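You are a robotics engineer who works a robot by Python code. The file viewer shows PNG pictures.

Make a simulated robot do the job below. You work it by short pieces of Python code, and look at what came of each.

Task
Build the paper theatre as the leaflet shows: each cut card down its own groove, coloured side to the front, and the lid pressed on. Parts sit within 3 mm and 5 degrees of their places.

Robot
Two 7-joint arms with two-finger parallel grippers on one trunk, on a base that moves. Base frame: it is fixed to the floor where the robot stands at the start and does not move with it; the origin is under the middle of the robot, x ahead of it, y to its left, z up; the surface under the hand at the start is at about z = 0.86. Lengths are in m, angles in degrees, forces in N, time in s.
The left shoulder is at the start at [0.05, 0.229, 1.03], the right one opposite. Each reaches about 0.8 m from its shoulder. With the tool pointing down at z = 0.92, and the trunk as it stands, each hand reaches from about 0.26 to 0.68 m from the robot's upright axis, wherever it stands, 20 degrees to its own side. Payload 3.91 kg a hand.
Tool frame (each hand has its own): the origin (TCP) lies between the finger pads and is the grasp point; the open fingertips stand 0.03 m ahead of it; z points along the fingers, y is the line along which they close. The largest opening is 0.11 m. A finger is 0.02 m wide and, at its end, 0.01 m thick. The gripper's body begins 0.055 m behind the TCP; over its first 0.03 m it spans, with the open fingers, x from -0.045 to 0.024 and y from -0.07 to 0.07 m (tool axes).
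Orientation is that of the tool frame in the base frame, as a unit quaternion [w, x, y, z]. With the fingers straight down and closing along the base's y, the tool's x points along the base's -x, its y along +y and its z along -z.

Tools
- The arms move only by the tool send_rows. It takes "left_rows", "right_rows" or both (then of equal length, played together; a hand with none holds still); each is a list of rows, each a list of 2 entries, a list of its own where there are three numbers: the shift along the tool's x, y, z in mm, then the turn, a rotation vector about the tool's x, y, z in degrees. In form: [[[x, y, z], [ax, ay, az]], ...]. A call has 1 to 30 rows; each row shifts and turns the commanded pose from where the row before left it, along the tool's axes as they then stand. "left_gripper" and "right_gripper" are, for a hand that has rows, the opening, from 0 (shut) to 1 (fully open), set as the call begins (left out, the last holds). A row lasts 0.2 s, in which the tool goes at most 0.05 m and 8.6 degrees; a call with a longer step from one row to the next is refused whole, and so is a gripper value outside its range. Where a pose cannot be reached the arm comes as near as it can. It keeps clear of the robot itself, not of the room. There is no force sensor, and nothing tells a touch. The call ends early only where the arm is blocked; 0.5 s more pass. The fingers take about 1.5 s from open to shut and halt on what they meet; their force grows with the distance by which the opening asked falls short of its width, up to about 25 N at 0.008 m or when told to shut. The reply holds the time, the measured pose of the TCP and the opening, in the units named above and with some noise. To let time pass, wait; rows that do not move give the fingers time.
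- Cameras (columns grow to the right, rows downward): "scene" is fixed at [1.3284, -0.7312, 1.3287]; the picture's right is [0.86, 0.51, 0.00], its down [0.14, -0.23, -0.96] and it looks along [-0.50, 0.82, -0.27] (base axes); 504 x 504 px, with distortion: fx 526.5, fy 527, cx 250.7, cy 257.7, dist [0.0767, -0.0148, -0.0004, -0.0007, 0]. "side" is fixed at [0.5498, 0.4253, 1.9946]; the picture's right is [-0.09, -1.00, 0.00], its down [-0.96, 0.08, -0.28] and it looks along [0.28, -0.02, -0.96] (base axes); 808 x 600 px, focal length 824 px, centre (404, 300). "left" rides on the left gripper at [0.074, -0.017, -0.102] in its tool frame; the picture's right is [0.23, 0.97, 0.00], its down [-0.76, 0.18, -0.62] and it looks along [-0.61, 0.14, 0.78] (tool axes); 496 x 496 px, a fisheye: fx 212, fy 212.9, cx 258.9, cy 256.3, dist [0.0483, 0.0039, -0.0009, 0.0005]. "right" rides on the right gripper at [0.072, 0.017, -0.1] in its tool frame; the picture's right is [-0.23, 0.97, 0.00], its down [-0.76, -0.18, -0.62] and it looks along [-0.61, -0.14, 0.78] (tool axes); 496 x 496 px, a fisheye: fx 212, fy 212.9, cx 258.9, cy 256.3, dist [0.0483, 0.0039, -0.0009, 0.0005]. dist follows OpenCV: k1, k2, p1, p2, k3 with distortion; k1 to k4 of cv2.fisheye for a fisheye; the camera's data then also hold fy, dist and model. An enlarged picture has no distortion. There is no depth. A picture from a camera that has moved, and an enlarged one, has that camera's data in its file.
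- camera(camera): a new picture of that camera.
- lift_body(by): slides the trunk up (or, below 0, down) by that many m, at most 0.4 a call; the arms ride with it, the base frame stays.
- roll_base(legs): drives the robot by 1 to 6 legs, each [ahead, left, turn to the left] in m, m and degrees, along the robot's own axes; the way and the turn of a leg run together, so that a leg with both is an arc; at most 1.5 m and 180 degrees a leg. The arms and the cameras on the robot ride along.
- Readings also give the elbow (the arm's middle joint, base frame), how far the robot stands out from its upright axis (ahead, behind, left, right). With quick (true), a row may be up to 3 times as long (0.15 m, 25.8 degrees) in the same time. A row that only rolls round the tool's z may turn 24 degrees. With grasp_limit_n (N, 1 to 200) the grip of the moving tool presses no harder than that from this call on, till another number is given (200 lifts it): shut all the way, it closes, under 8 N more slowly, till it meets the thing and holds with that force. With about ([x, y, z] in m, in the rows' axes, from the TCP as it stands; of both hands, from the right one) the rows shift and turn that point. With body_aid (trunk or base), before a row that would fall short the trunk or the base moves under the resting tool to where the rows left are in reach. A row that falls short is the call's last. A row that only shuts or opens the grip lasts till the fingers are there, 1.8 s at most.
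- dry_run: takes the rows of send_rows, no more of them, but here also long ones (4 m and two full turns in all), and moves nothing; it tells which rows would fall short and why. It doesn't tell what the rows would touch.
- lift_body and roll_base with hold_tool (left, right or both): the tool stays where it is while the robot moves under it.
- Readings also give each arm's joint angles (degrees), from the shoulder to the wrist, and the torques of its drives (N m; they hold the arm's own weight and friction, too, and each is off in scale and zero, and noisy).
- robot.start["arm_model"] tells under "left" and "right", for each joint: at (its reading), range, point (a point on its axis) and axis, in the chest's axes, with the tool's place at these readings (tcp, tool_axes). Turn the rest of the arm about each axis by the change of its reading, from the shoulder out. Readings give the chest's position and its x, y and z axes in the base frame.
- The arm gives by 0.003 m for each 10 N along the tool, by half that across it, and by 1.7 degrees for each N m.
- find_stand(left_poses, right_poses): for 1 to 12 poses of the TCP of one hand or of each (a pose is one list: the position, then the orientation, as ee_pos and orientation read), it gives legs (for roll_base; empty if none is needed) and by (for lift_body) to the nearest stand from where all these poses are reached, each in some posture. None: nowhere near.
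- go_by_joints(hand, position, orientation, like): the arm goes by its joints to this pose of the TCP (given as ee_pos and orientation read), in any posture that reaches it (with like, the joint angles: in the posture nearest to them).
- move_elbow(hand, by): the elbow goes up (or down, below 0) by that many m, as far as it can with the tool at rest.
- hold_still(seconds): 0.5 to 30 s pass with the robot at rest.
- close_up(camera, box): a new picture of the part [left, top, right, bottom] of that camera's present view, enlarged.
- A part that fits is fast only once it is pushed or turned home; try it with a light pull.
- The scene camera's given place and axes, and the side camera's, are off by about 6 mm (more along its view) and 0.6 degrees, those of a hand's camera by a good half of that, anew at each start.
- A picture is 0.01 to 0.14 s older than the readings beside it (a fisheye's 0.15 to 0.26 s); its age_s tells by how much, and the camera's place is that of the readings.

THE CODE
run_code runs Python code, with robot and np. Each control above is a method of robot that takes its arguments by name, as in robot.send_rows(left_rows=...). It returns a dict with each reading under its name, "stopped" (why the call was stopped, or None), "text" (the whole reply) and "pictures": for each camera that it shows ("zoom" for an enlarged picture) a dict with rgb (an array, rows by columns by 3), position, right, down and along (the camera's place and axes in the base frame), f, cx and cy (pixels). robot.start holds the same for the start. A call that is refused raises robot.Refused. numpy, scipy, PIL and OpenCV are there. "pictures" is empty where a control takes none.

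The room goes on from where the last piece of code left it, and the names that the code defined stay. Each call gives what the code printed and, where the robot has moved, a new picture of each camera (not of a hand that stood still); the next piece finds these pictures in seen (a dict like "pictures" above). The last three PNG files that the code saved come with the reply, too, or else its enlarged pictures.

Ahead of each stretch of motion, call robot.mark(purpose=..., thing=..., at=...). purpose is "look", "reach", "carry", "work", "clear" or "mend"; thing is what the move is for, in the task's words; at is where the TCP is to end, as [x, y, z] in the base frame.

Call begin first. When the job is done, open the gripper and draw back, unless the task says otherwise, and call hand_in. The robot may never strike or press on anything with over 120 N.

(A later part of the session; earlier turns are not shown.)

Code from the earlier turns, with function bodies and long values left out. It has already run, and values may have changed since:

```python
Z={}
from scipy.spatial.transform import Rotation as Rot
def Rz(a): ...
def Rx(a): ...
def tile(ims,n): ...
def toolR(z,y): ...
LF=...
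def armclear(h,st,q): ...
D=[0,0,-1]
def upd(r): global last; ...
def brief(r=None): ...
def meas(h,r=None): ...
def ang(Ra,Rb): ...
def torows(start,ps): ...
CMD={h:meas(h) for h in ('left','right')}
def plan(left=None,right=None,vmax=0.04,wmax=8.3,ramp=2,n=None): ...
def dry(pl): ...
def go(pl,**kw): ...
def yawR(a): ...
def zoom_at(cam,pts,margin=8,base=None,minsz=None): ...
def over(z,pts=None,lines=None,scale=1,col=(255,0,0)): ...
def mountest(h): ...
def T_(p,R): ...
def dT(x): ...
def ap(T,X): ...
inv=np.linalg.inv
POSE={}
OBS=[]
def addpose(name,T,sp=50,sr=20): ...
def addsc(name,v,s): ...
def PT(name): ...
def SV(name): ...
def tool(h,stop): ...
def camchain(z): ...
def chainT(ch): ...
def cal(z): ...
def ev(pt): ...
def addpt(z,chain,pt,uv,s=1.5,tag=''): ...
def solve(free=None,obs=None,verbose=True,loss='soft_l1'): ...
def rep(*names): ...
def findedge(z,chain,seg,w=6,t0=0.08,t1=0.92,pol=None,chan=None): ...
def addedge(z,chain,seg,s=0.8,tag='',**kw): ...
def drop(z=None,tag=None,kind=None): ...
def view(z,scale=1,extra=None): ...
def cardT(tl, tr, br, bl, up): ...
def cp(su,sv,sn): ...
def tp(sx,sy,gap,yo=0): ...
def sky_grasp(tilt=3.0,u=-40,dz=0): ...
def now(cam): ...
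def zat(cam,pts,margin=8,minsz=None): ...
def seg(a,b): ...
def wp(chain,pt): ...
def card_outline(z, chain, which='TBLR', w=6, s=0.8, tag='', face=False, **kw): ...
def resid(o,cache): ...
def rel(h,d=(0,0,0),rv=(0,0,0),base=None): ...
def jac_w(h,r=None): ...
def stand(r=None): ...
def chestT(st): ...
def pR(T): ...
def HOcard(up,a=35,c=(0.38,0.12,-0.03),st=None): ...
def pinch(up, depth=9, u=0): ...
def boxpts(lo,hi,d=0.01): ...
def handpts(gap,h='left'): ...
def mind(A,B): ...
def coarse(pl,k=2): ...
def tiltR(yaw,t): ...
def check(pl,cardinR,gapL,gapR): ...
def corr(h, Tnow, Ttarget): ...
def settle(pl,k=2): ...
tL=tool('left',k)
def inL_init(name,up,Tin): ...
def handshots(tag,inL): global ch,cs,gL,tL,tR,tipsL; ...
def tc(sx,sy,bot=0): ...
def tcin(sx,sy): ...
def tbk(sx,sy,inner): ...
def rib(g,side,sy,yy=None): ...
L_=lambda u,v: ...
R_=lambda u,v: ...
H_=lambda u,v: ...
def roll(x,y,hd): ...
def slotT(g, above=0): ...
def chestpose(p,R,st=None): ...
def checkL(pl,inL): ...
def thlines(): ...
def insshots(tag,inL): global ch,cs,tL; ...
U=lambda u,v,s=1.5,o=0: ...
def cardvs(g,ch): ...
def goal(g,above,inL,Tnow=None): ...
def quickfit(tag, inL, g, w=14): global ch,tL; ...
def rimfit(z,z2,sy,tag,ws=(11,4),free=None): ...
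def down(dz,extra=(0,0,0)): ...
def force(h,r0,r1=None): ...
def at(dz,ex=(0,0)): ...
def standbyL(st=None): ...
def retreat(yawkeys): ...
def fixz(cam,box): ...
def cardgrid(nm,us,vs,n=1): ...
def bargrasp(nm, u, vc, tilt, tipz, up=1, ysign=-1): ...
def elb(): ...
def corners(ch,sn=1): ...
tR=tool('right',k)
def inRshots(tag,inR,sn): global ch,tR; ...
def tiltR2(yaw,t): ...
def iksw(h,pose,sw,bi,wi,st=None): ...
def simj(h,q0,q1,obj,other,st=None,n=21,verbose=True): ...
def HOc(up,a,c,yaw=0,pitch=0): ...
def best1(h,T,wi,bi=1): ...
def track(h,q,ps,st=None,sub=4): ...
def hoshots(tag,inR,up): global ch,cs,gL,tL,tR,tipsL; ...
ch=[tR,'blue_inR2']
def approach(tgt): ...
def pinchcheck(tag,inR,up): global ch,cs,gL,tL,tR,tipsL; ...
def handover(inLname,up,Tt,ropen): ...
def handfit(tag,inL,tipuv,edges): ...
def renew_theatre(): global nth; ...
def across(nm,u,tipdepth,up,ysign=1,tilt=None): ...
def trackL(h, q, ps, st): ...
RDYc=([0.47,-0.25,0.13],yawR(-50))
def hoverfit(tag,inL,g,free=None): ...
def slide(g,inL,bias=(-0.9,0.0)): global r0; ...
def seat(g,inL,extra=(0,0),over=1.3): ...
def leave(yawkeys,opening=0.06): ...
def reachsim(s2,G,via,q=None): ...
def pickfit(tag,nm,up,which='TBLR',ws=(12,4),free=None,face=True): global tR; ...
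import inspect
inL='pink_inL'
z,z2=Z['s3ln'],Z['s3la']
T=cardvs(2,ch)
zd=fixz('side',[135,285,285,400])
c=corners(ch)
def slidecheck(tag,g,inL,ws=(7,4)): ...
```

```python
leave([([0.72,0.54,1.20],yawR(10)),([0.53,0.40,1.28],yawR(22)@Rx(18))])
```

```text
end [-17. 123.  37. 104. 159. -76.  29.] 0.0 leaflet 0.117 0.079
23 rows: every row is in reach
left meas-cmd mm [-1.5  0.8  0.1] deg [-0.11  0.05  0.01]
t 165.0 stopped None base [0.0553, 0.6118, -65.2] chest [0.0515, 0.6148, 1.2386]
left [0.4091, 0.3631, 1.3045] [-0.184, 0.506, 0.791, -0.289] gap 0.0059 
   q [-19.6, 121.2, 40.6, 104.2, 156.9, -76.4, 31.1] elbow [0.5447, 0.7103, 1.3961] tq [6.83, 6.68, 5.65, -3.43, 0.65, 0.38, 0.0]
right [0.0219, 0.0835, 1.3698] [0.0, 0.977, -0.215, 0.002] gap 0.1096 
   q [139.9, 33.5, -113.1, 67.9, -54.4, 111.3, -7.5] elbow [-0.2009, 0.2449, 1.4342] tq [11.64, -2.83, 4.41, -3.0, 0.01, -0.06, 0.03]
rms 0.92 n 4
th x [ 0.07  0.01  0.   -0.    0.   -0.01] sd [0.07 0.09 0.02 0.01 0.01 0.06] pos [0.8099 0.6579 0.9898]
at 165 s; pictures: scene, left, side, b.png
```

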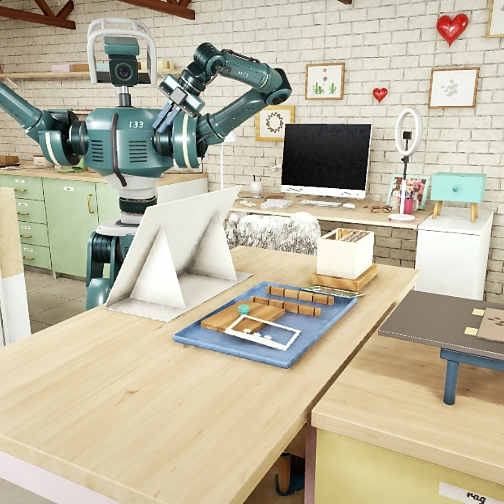

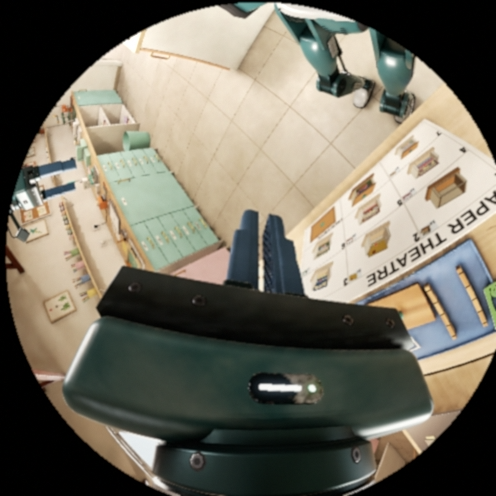

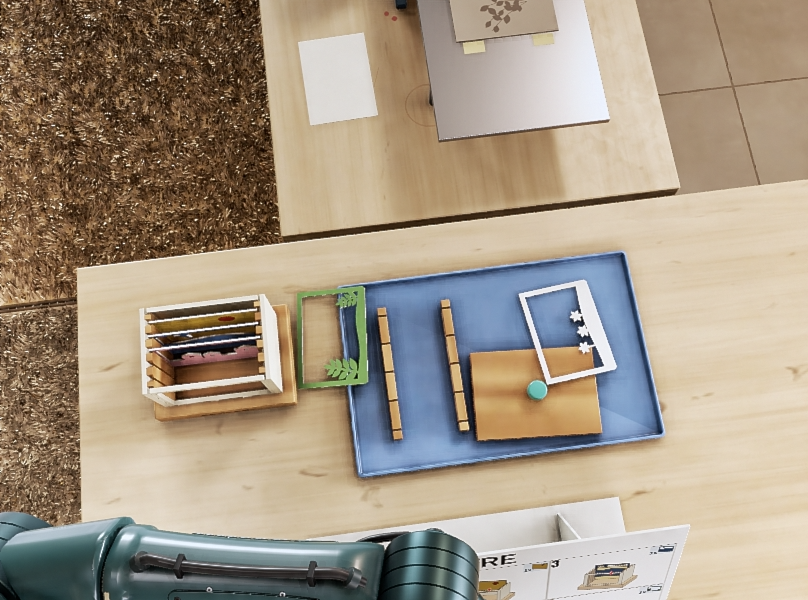

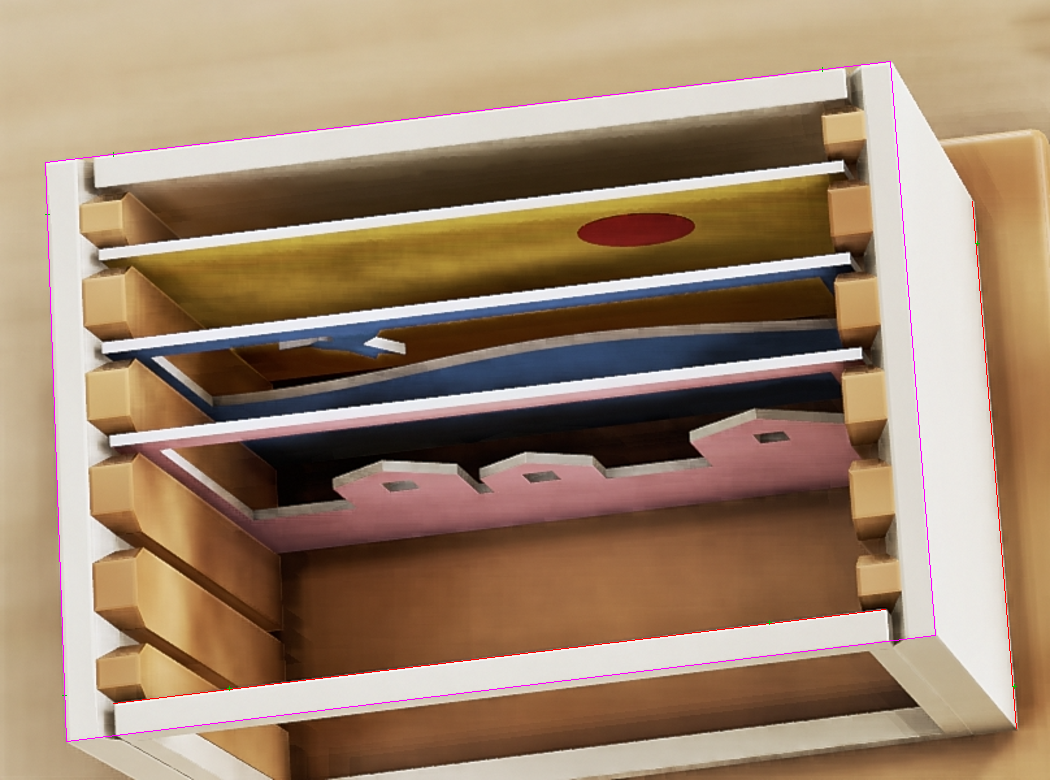

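```python
cs=corners(['flower'],-1); print(np.round(cs,4)); print(PT('flower'))
Z['f4s']=zat('side',cs,15); Z['f4c']=zat('scene',cs,10)
ex=[cs+cs[:1]]
tile([view(Z['f4s'],1,extra=ex),view(Z['f4c'],1.4,extra=ex)],2).save('a.png')
view(Z['rf2'],1.8,extra=ex).save('b.png')
print([o['tag'] for o in OBS if 'flower' in o['ch']])
```

```text
[[0.7385 0.2164 0.8855]
 [0.7527 0.1173 0.8824]
 [0.8893 0.1374 0.8646]
 [0.8751 0.2365 0.8677]]
[[-0.9813 -0.1417 -0.1307  0.8067]
 [-0.1445  0.9894  0.0124  0.2265]
 [ 0.1275  0.031  -0.9913  0.8758]
 [ 0.      0.      0.      1.    ]]
['m flower p_side -10', 'm flower c2_scene -10', 'm flower r2_fl -10', 'm flower p_side 10', 'm flower c2_scene 10', 'm flower r2_fl 10', 'm flower p_side -11', 'm flower c2_scene -11', 'm flower r2_fl -11', 'm flower p_side 11', 'm flower c2_scene 11', 'm flower r2_fl 11', 'flower p_side T', 'flower p_side B', 'flower p_side L', 'flower p_side R', 'flower c2_scene T', 'flower c2_scene B', 'flower c2_scene L', 'flower c2_scene R', 'flower r2_fl T', 'flower r2_fl B', 'flower r2_fl L', 'flower r2_fl R']
at 165 s; pictures: a.png, b.png
```

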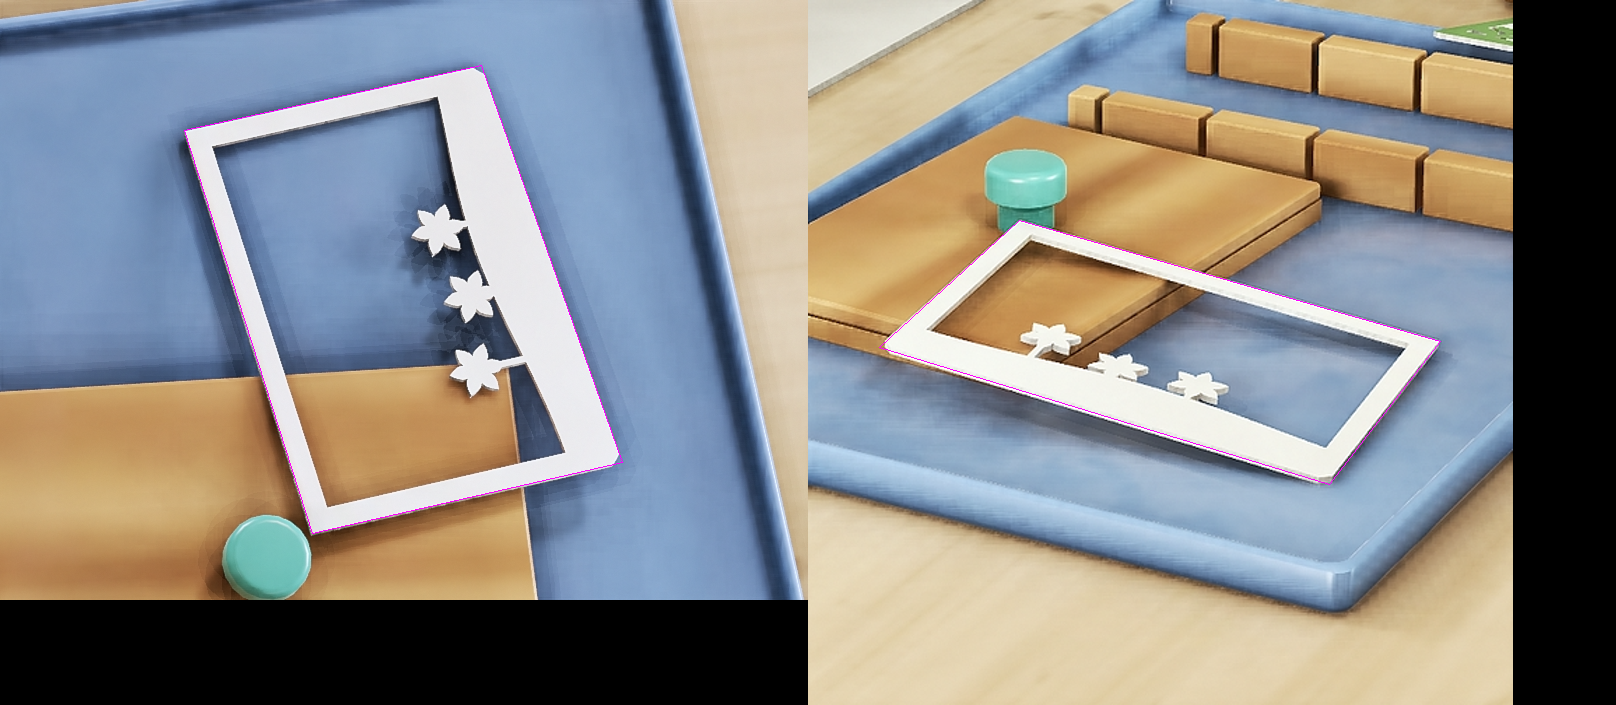

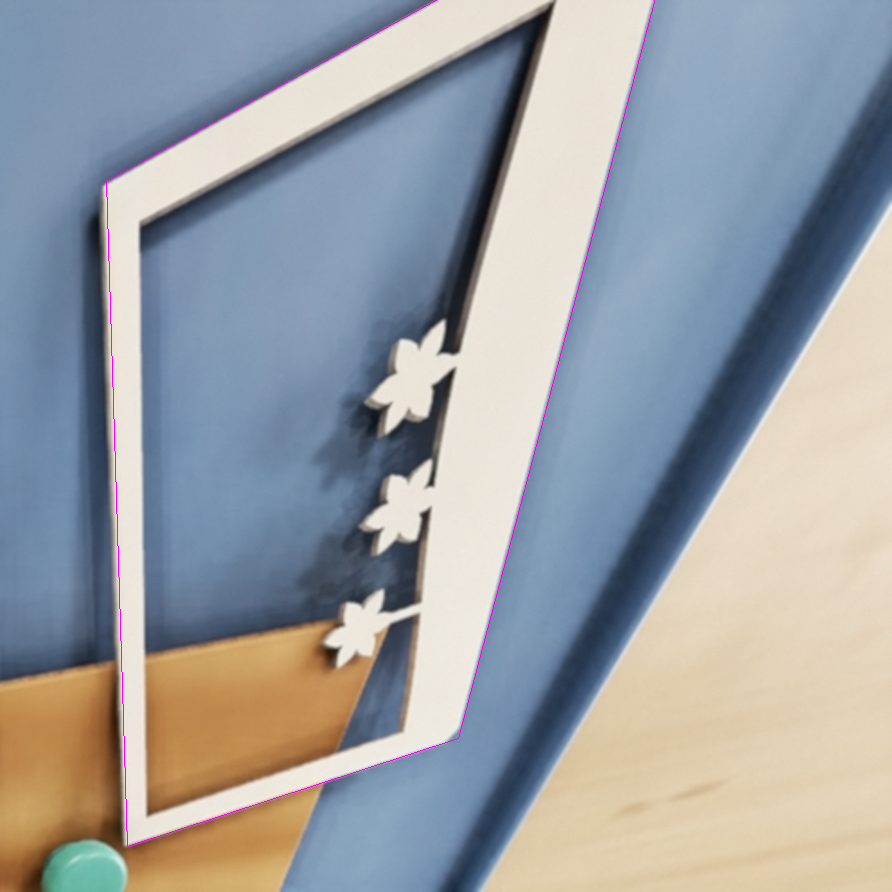

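```python
for z in (Z['f4s'],Z['f4c'],Z['rf2']):
    card_outline(z,['flower'],'TBLR',w=4,tag='f4 ')
solve(free=['flower']); rep('flower'); print(np.round(corners(['flower'],-1),4))
def acrossV(nm,u,tipz,ysign=-1):
    T=PT(nm); v=T[:3,1].copy(); v[2]=0; R=toolR(D,ysign*v/np.linalg.norm(v)); c=ap(T,np.array([u,-SV('H')/2,0])*1e-3)
    return np.array([c[0],c[1],tipz+0.03]),R
G=acrossV('flower',-36,0.8642); print(G[0],G[1]); print((inv(T_(*G))@PT('flower')).round(4))
qr=last['right_joint angles']
for s2 in [(0.06,0.2,55),(0.06,0.2,48),(0.06,0.25,45),(0.06,0.15,50),(0.06,0.12,45),(0.06,0.28,50)]:
    s=tuple(s2)+tuple(stand()[3:])
    print(s2,chestpose(*RDYc,s)[0].round(3),reachsim(s,G,[(np.array([0.74,0.25,1.24]),yawR(-70))]))
print(stand())
```

```text
rms 0.94 n 36
  big flower c2_scene B [-2.5 -2.5]
  big f4 L [2.  3.4]
flower x [ 0.67  3.71 -5.76 -0.64  0.63 -0.23] sd [0.1  0.09 0.17 0.15 0.12 0.07] pos [0.8065 0.2266 0.8758]
[[0.7384 0.2165 0.8856]
 [0.7526 0.1174 0.8829]
 [0.8892 0.1376 0.865 ]
 [0.8749 0.2367 0.8678]]
[0.849  0.1823 0.8942] [[ 0.9898  0.1423  0.    ]
 [ 0.1423 -0.9898  0.    ]
 [ 0.      0.     -1.    ]]
[[-0.9917 -0.     -0.1283 -0.0357]
 [ 0.0035 -0.9996 -0.0274 -0.0499]
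 [-0.1282 -0.0277  0.9914  0.0184]
 [ 0.      0.      0.      1.    ]]
(0.06, 0.2, 55) [0.534 0.442 1.369] (array([  84.,   58., -133.,   32.,  -48.,   64.,   11.]), np.float64(0.0), np.float64(0.029))
(0.06, 0.2, 48) [0.56  0.382 1.369] (array([  75.,   41., -124.,    9.,  -48.,   72.,    5.]), np.float64(0.0017), np.float64(-0.019))
(0.06, 0.25, 45) [0.569 0.406 1.369] (array([  75.,   42., -123.,   10.,  -48.,   72.,    1.]), np.float64(0.0026), np.float64(-0.018))
(0.06, 0.15, 50) [0.554 0.349 1.369] (array([  75.,   39., -124.,   10.,  -49.,   72.,    9.]), np.float64(0.0057), np.float64(-0.009))
(0.06, 0.12, 45) [0.569 0.276 1.369] (array([  77.,   30., -122.,    8.,  -53.,   71.,   13.]), np.float64(0.0245), np.float64(0.004))
(0.06, 0.28, 50) [0.554 0.479 1.369] (array([  82.,   58., -132.,   28.,  -46.,   65.,    3.]), np.float64(0.0), np.float64(0.018))
(0.0515, 0.6148, -65.2, 1.2386)
at 165 s; pictures: none, as the robot has not moved
```

```python
G=acrossV('flower',44,0.878); print(G[0])
for s2 in [(0.06,0.2,52),(0.06,0.2,48),(0.06,0.2,44),(0.06,0.25,48),(0.06,0.15,48),(0.06,0.28,50)]:
    s=tuple(s2)+tuple(stand()[3:])
    print(s2,reachsim(s,G,[(np.array([0.70,0.25,1.24]),yawR(-70))]))
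L=np.array([(0.668,0.147,0.875),(0.672,0.318,0.875),(0.792,0.313,0.875),(0.787,0.143,0.875)])
Z['l4s']=zat('side',L,8); Z['l4c']=zat('scene',L,6)
view(Z['l4s'],1.5).save('a.png'); view(Z['l4c'],2.2).save('b.png'); tile([view(Z['rl2'],1.5),view(Z['rk2'],1.5)],2).save('c.png')
```

```text
[0.7705 0.1707 0.908 ]
(0.06, 0.2, 52) (array([ 105.,   71., -142.,   70.,  -70.,   57.,   34.]), np.float64(0.0), np.float64(0.084))
(0.06, 0.2, 48) (array([ 101.,   63., -140.,   66.,  -66.,   57.,   33.]), np.float64(0.0), np.float64(0.081))
(0.06, 0.2, 44) (array([  98.,   57., -136.,   62.,  -65.,   58.,   32.]), np.float64(0.0), np.float64(0.077))
(0.06, 0.25, 48) (array([ 105.,   70., -142.,   68.,  -69.,   58.,   29.]), np.float64(0.0), np.float64(0.072))
(0.06, 0.15, 48) (array([  98.,   56., -137.,   62.,  -64.,   58.,   36.]), np.float64(0.0), np.float64(0.086))
(0.06, 0.28, 50) (array([ 108.,   78., -142.,   70.,  -73.,   59.,   27.]), np.float64(0.0), np.float64(0.064))
at 165 s; pictures: a.png, b.png, c.png
```

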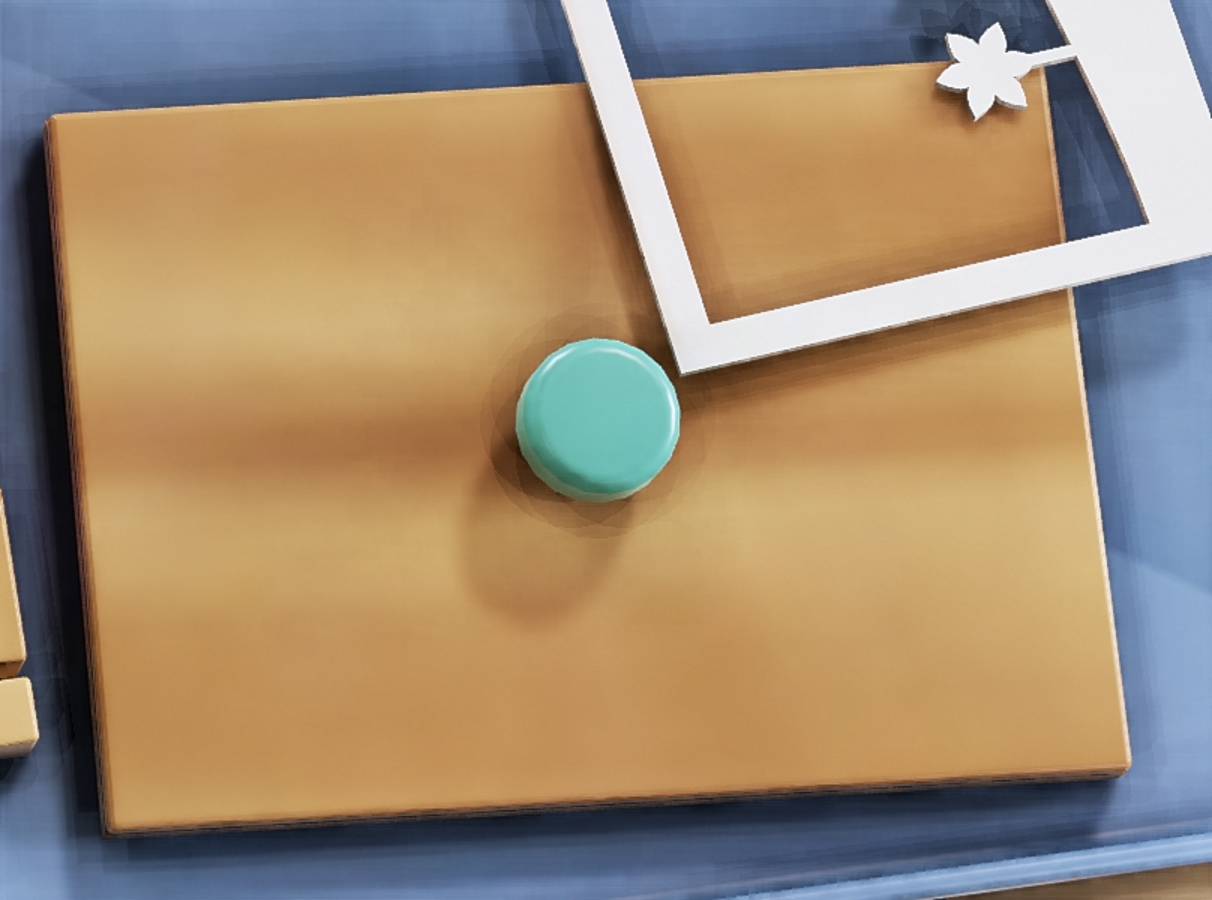

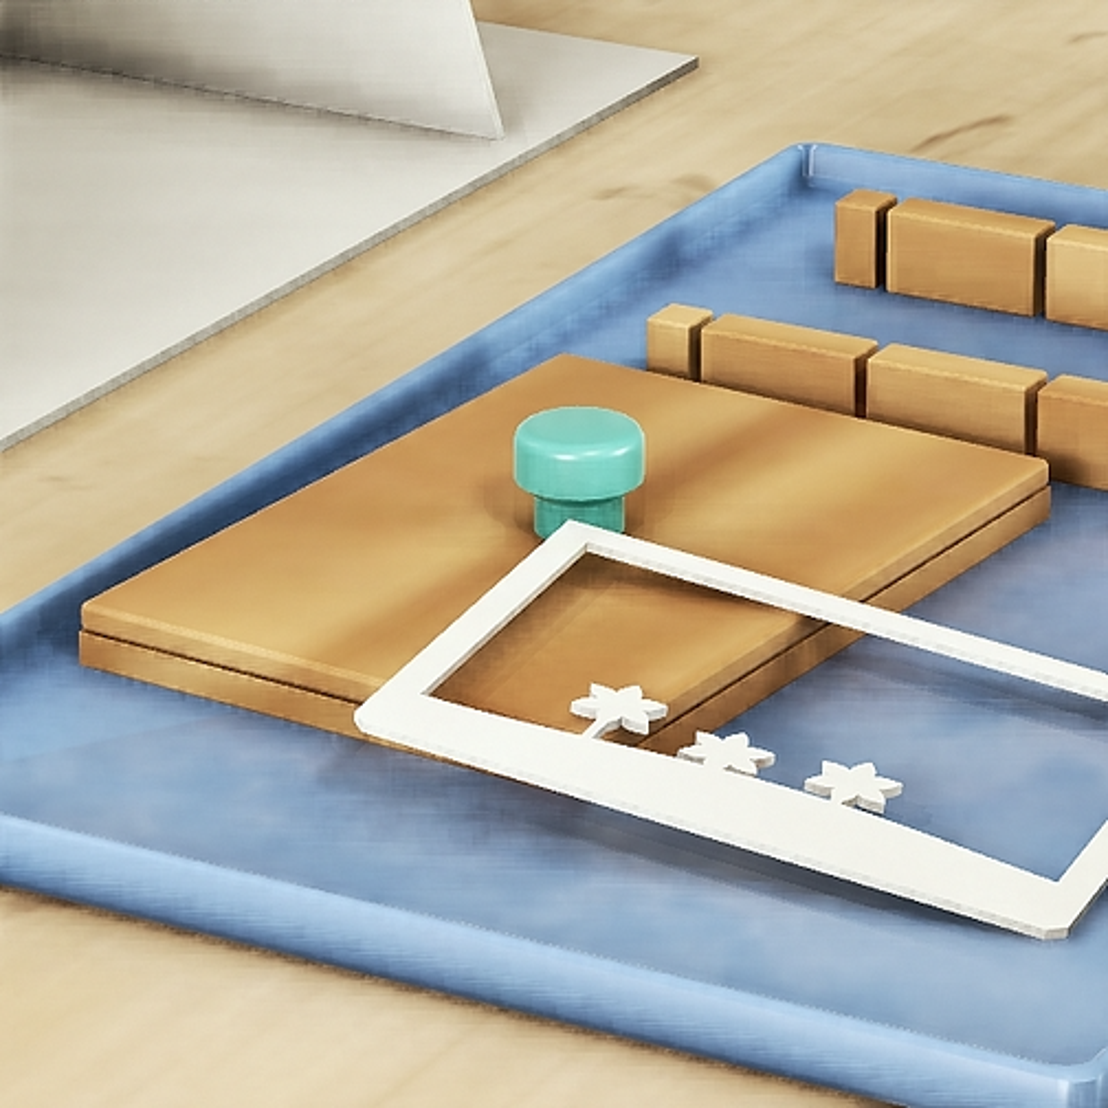

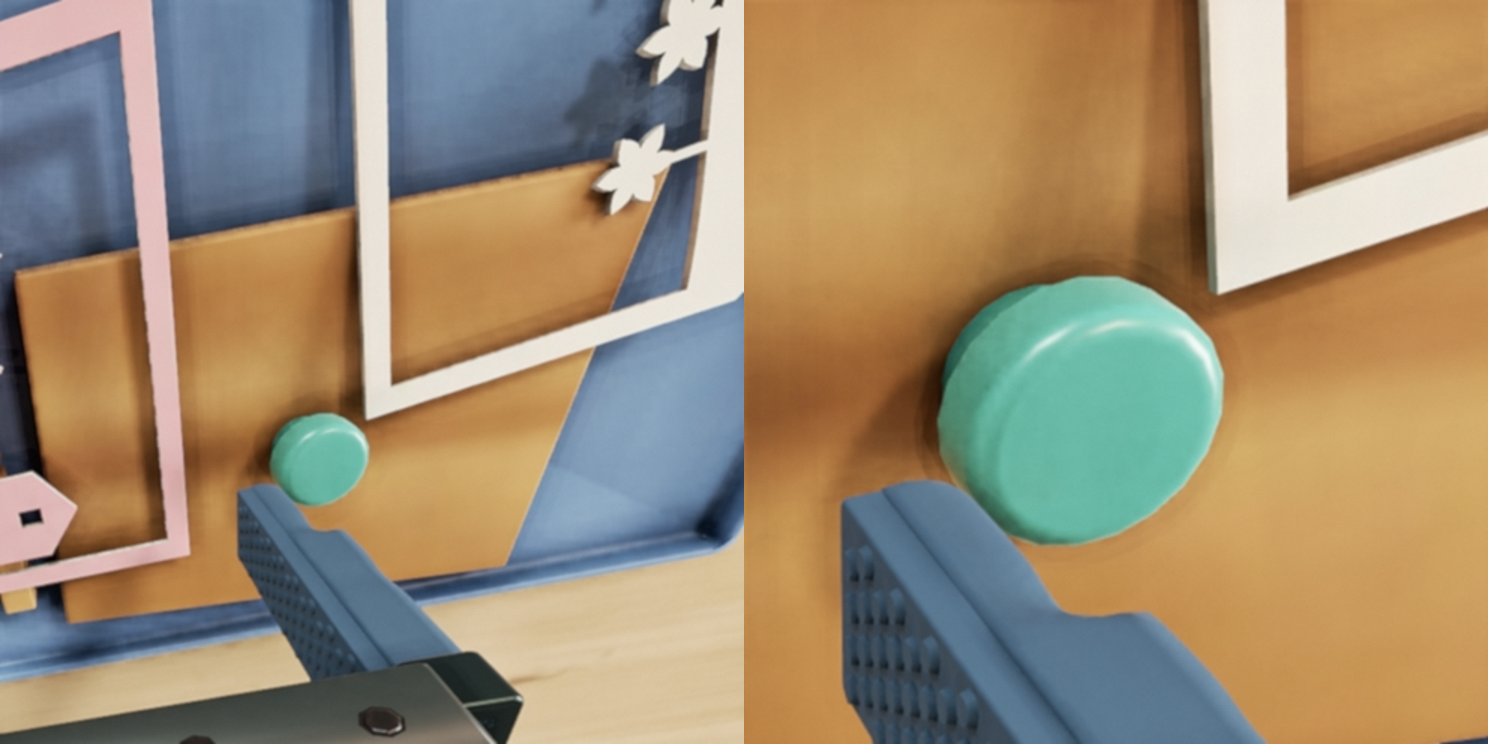

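```python
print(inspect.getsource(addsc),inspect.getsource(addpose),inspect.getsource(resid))
addpose('lid',T_([0.730,0.230,0.875],Rz(-1.6)),[10,10,10],[0.15,0.15,3])
addsc('la',60,5); addsc('lb',85,5); addsc('lh',12,4)
def lc(sx,sy,dz=0): return lambda:[sx*SV('la'),sy*SV('lb'),-dz*SV('lh')]
for z,sc,pts in ((Z['l4s'],1.5,{(1,1,0):(49,116),(1,-1,0):(1042,59),(-1,-1,0):(1132,770),(-1,1,0):(108,832)}),
                 (Z['l4c'],2.2,{(-1,1,0):(563,351),(1,1,0):(1051,459),(-1,-1,0):(79,605),(-1,-1,1):(79,665),(1,1,1):(1051,518)}),
                 (Z['rl2'],1.5,{(1,1,0):(16,271),(-1,1,0):(68,625),(-1,-1,0):(508,566),(1,-1,0):(672,150)})):
    for k,uv in pts.items(): addpt(z,['lid'],lc(*k),U(*uv,sc),1.5,'lid0 %s'%(k,))
solve(free=['lid','la','lb','lh']); rep('lid'); print([round(SV(k),2) for k in('la','lb','lh')],Rot.from_matrix(PT('lid')[:3,:3]).as_rotvec(degrees=True))
# knob
def circ(r,z,n=24): return [ap(PT('lid'),np.array([r*np.cos(a),r*np.sin(a),z])*1e-3) for a in np.linspace(0,2*np.pi,n+1)]
ex=[[wp(['lid'],lc(*k)) for k in((1,1),(1,-1),(-1,-1),(-1,1),(1,1))],circ(13,22),circ(13,12),circ(9,0),circ(9,12)]
view(Z['l4s'],1.5,extra=ex).save('a.png'); view(Z['l4c'],2.2,extra=ex).save('b.png'); tile([view(Z['rl2'],1.5,extra=ex),view(Z['rk2'],1.5,extra=ex)],2).save('c.png')
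```

```text
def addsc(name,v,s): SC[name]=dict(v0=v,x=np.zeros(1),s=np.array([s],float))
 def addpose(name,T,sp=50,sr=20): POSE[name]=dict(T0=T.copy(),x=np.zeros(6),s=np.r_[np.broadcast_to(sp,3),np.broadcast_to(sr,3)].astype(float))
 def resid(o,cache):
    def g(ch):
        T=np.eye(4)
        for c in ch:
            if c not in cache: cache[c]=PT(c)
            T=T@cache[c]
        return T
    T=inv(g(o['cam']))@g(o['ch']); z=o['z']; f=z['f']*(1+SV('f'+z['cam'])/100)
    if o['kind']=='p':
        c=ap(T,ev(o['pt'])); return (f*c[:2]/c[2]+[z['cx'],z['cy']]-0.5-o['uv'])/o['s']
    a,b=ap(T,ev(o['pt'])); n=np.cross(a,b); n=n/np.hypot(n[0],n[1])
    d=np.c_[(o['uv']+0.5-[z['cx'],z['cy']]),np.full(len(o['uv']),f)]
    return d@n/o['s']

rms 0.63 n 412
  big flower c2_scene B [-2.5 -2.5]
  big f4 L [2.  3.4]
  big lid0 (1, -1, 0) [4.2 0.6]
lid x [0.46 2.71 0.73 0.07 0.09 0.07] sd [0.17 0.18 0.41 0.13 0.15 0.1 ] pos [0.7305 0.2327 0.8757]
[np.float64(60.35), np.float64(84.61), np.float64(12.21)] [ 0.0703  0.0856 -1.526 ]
at 165 s; pictures: a.png, b.png, c.png
```

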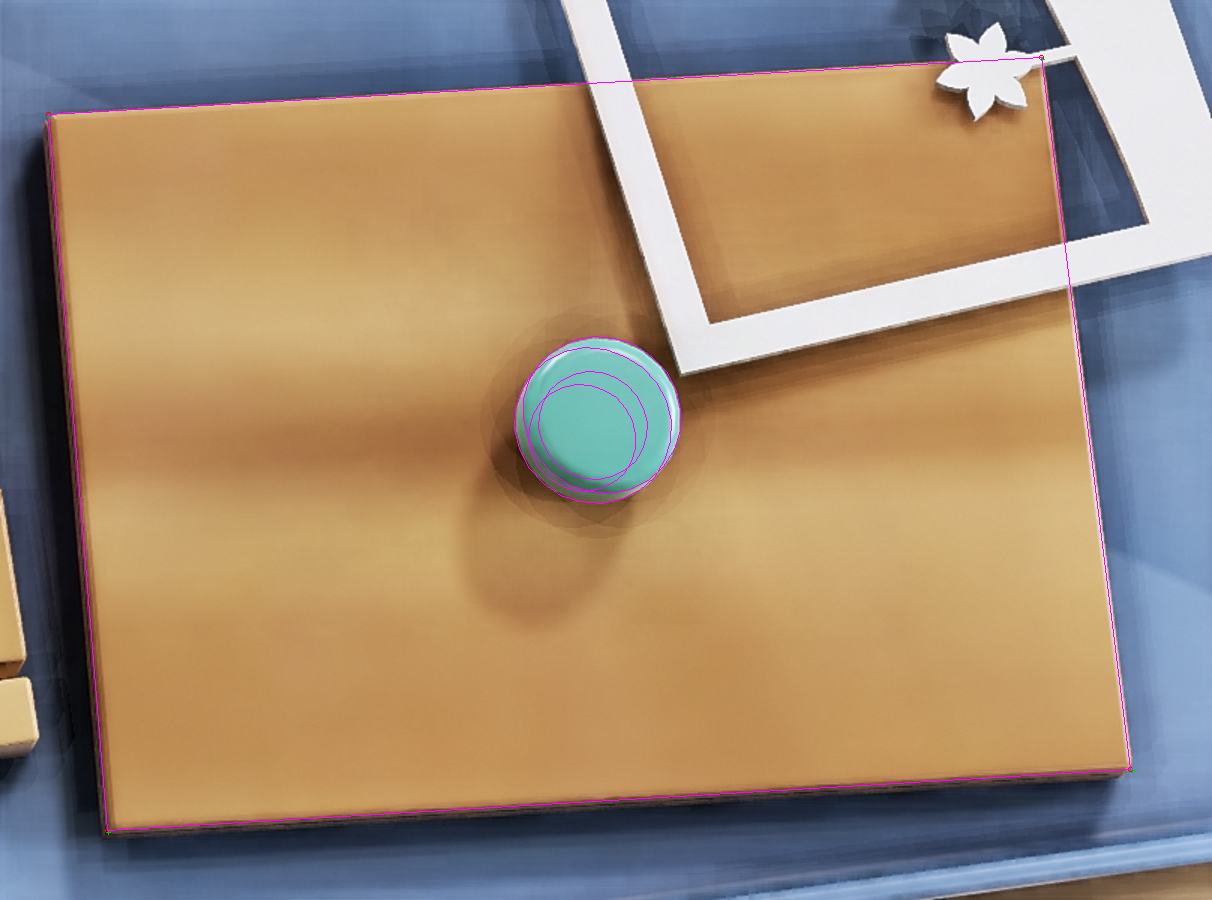

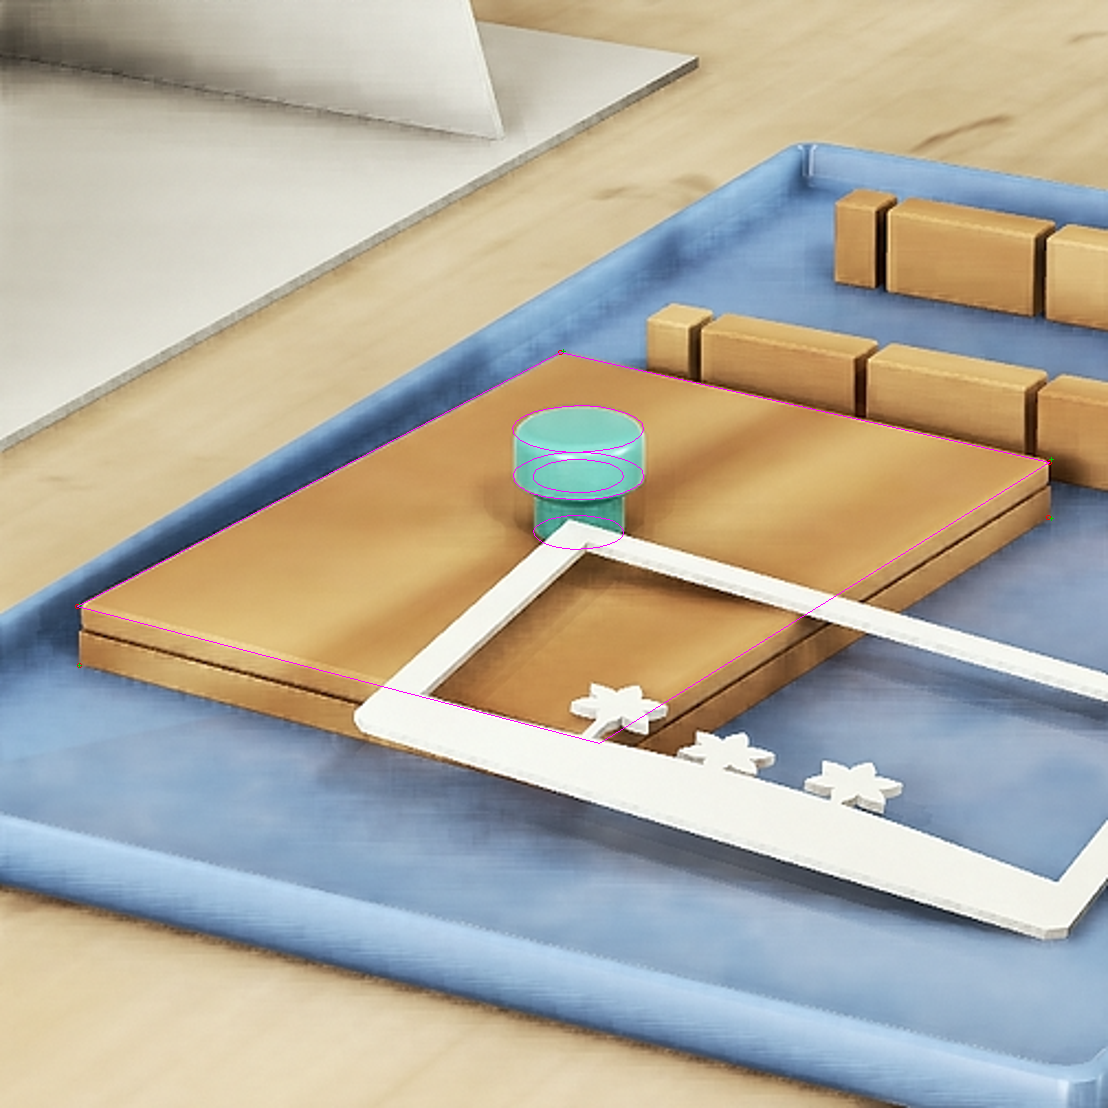

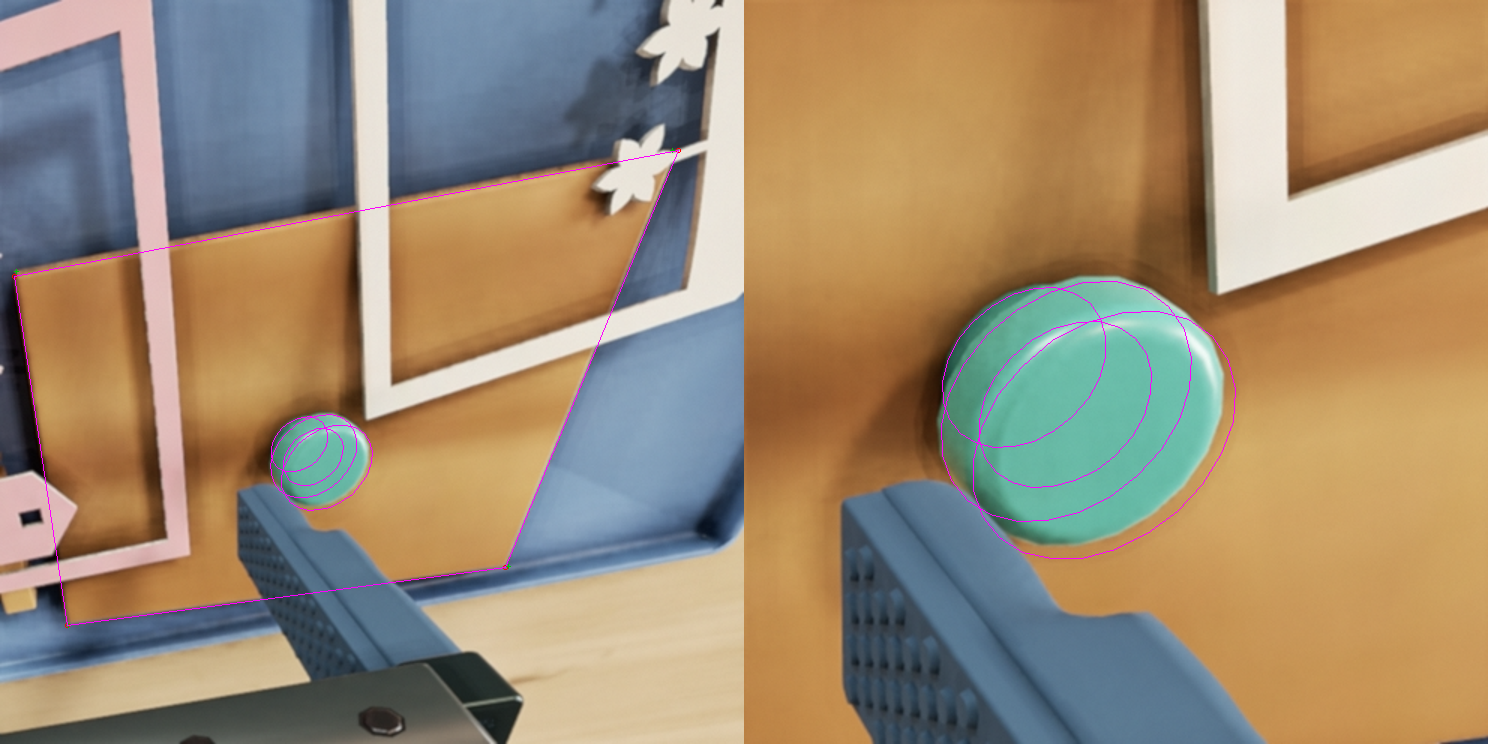

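```python
THING='orange flowers card'
def flowerG(u=45,roll_=2.2,tiptop=0.8769):
    p,R=acrossV('flower',u,0.878); R=R@Rx(roll_)     # +y of the tool (the bottom edge's side) goes lower
    c=ap(PT('flower'),np.array([u,-SV('H')/2,0])*1e-3)
    tip=c+R[:,2]*((tiptop+0.050*R[2,1]-c[2])/R[2,2])
    return tip-0.03*R[:,2],R
G=flowerG(); print(G[0],'\n',G[1]); 
for sy in(1,-1): print(sy,[ap(T_(*G),np.array([sx*10,sy*55.5,30])*1e-3).round(4) for sx in(1,-1)])
print((inv(T_(*G))@PT('flower')).round(4))
robot.mark(purpose='reach',thing=THING,at=G[0].round(3).tolist())
roll(0.06,0.2,48)
for h in CMD: CMD[h]=meas(h)
```

```text
[0.7697 0.1696 0.905 ] 
 [[ 0.9898  0.1422 -0.0055]
 [ 0.1423 -0.9891  0.038 ]
 [ 0.     -0.0384 -0.9993]]
1 [array([0.7873, 0.1173, 0.8729]), array([0.7675, 0.1144, 0.8729])]
-1 [array([0.7715, 0.2271, 0.8771]), array([0.7517, 0.2242, 0.8771])]
[[-0.9917 -0.     -0.1283  0.0446]
 [-0.0014 -0.9999  0.0106 -0.05  ]
 [-0.1282  0.0107  0.9917  0.0311]
 [ 0.      0.      0.      1.    ]]
left meas-cmd [1.1 6.2 0. ] [-0.08 -0.02 -0.09]
right meas-cmd [0.2 7.9 0.3] [0.16 0.16 0.22]
t 170.3 stopped None base [0.0692, 0.2111, 51.4] chest [0.0697, 0.2133, 1.2387]
left [0.1343, 0.6467, 1.3044] [0.148, -0.407, 0.847, -0.309] gap 0.0059 
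   q [-19.5, 121.2, 40.6, 104.2, 156.9, -76.4, 31.0] elbow [-0.2363, 0.6158, 1.3924] tq [7.35, 7.47, 5.44, -3.43, 0.57, 0.35, 0.07]
right [0.5578, 0.4248, 1.3703] [-0.002, 0.697, 0.717, 0.0] gap 0.1096 
   q [139.9, 33.5, -113.1, 67.8, -54.5, 111.3, -7.6] elbow [0.5127, 0.1529, 1.4357] tq [11.53, -2.62, 4.49, -2.91, 0.03, -0.08, 0.03]
at 170 s; pictures: scene, right, left, side
```

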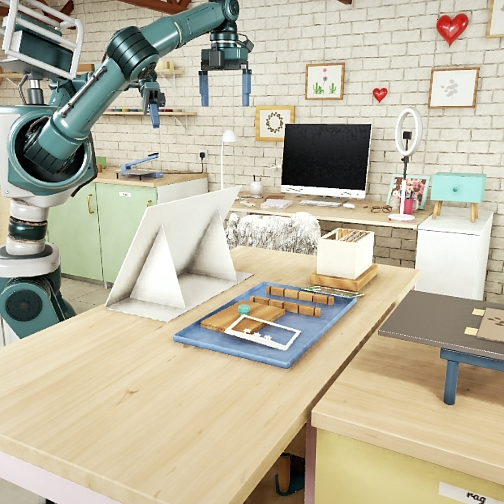

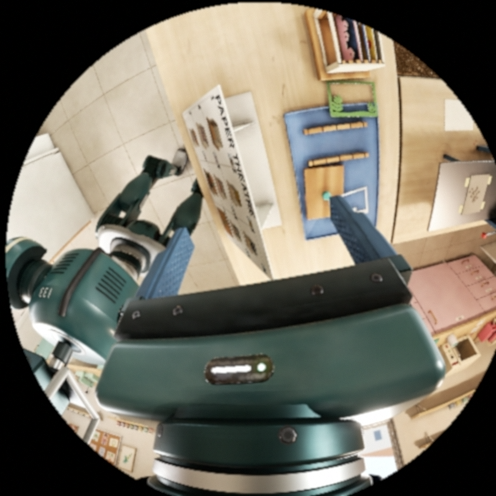

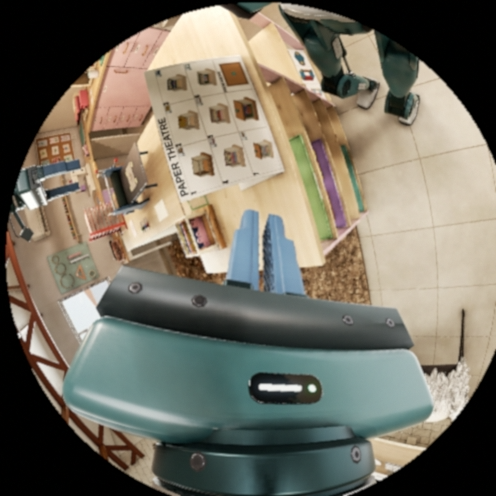

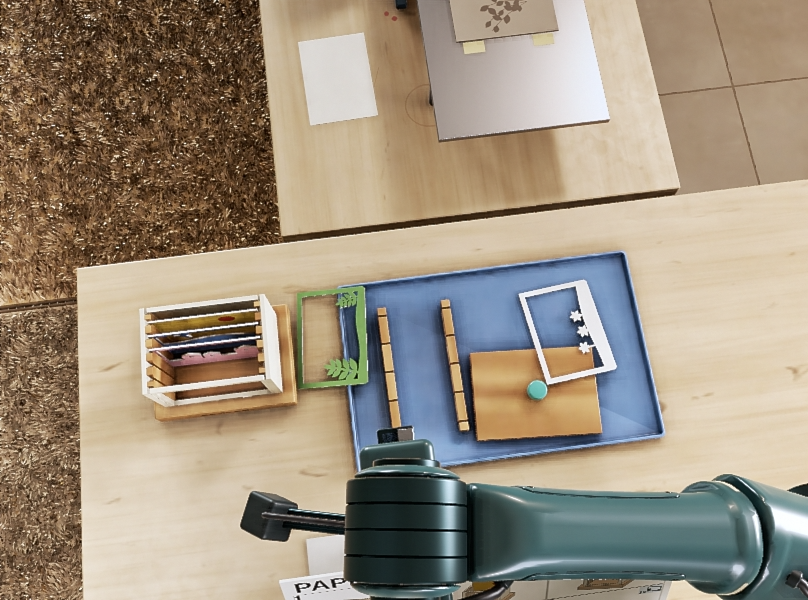

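```python
H0=(G[0]-0.026*G[1][:,2],G[1])
keys=[(np.array([0.70,0.29,1.22]),yawR(-45)),(G[0]+[-0.003,0.003,0.10],G[1]),H0]
pl=settle(plan(right=keys)); print(len(pl['right']))
Qs,err=trackL('right',last['right_joint angles'],pl['right'],stand()); print(Qs[-1].round(),round(err,4),round(min(armclear('right',stand(),q) for q in Qs),3),round(min(mind(ap(T_(p,R),handpts(0.11,'right')),LF) for p,R in pl['right']),3))
print(np.round(Qs[::3]))
print(robot.dry_run(right_rows=torows(CMD['right'],pl['right']))['text'][:300])
```

```text
19
[ 112.   77. -142.   75.  -74.   61.   35.] 0.0 0.095 0.129
[[ 140.   35. -114.   69.  -55.  111.   -6.]
 [ 140.   48. -121.   76.  -61.  107.    4.]
 [ 140.   60. -128.   81.  -69.  101.   18.]
 [ 138.   73. -134.   84.  -77.   94.   27.]
 [ 132.   81. -139.   82.  -82.   82.   34.]
 [ 115.   78. -142.   76.  -75.   64.   36.]
 [ 112.   77. -142.   75.  -74.   61.   35.]]
every row is in reach
at 170 s; pictures: scene, side
```

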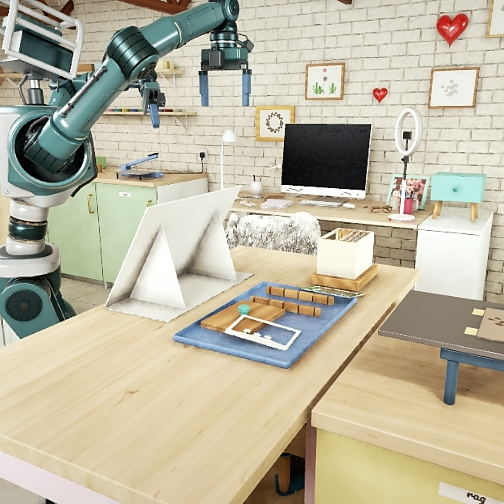

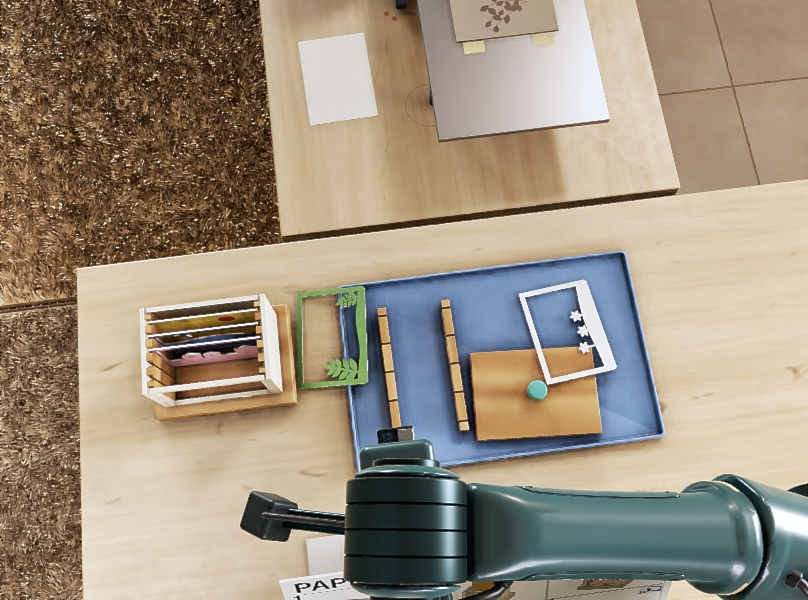

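```python
go(pl,right_gripper=1.0); brief()
z=pickfit('g4','flower',-1,ws=(14,6,4))
gR=last['right_finger_gap']*1e3
tips=[[wp([tR],tp(sx,sy,gR)) for sx in(1,-1)] for sy in(1,-1)]
Z['g4c']=zat('scene',corners(['flower'],-1)+tips[0]+tips[1],8)
tile([view(z,1.6,extra=tips),view(Z['g4c'],1.6,extra=tips)],2).save('a.png')
```

```text
right meas-cmd mm [-0.9 -2.3  1. ] deg [ 0.12 -0.27  0.08]
t 174.3 stopped None base [0.0693, 0.2111, 51.4] chest [0.0687, 0.2135, 1.2362]
left [0.1339, 0.6468, 1.3043] [0.148, -0.407, 0.847, -0.309] gap 0.0059 
   q [-19.4, 121.4, 40.8, 103.8, 157.2, -76.8, 31.1] elbow [-0.2334, 0.6133, 1.3931] tq [6.9, 6.75, 5.5, -3.47, 0.54, 0.34, 0.07]
right [0.7689, 0.1663, 0.9319] [-0.02, 0.997, 0.072, 0.001] gap 0.1096 
   q [101.3, 79.8, -126.1, 75.7, -79.5, 65.0, 36.1] elbow [0.5615, -0.0176, 1.2424] tq [8.07, -2.07, 5.54, -0.9, -0.04, -0.04, 0.03]
rms 0.17 n 4
right@57 x [ 0.13 -1.22  0.74  0.01 -0.01  0.02] sd [0.21 0.25 0.37 0.12 0.12 0.09] pos [0.7689 0.1676 0.9312]
card in tool [ 45.5  -50.78  57.65] 
 [[-0.9911  0.001  -0.1329]
 [-0.0027 -0.9999  0.0121]
 [-0.1329  0.0123  0.9911]]
at 174 s; pictures: scene, right, side, a.png
```

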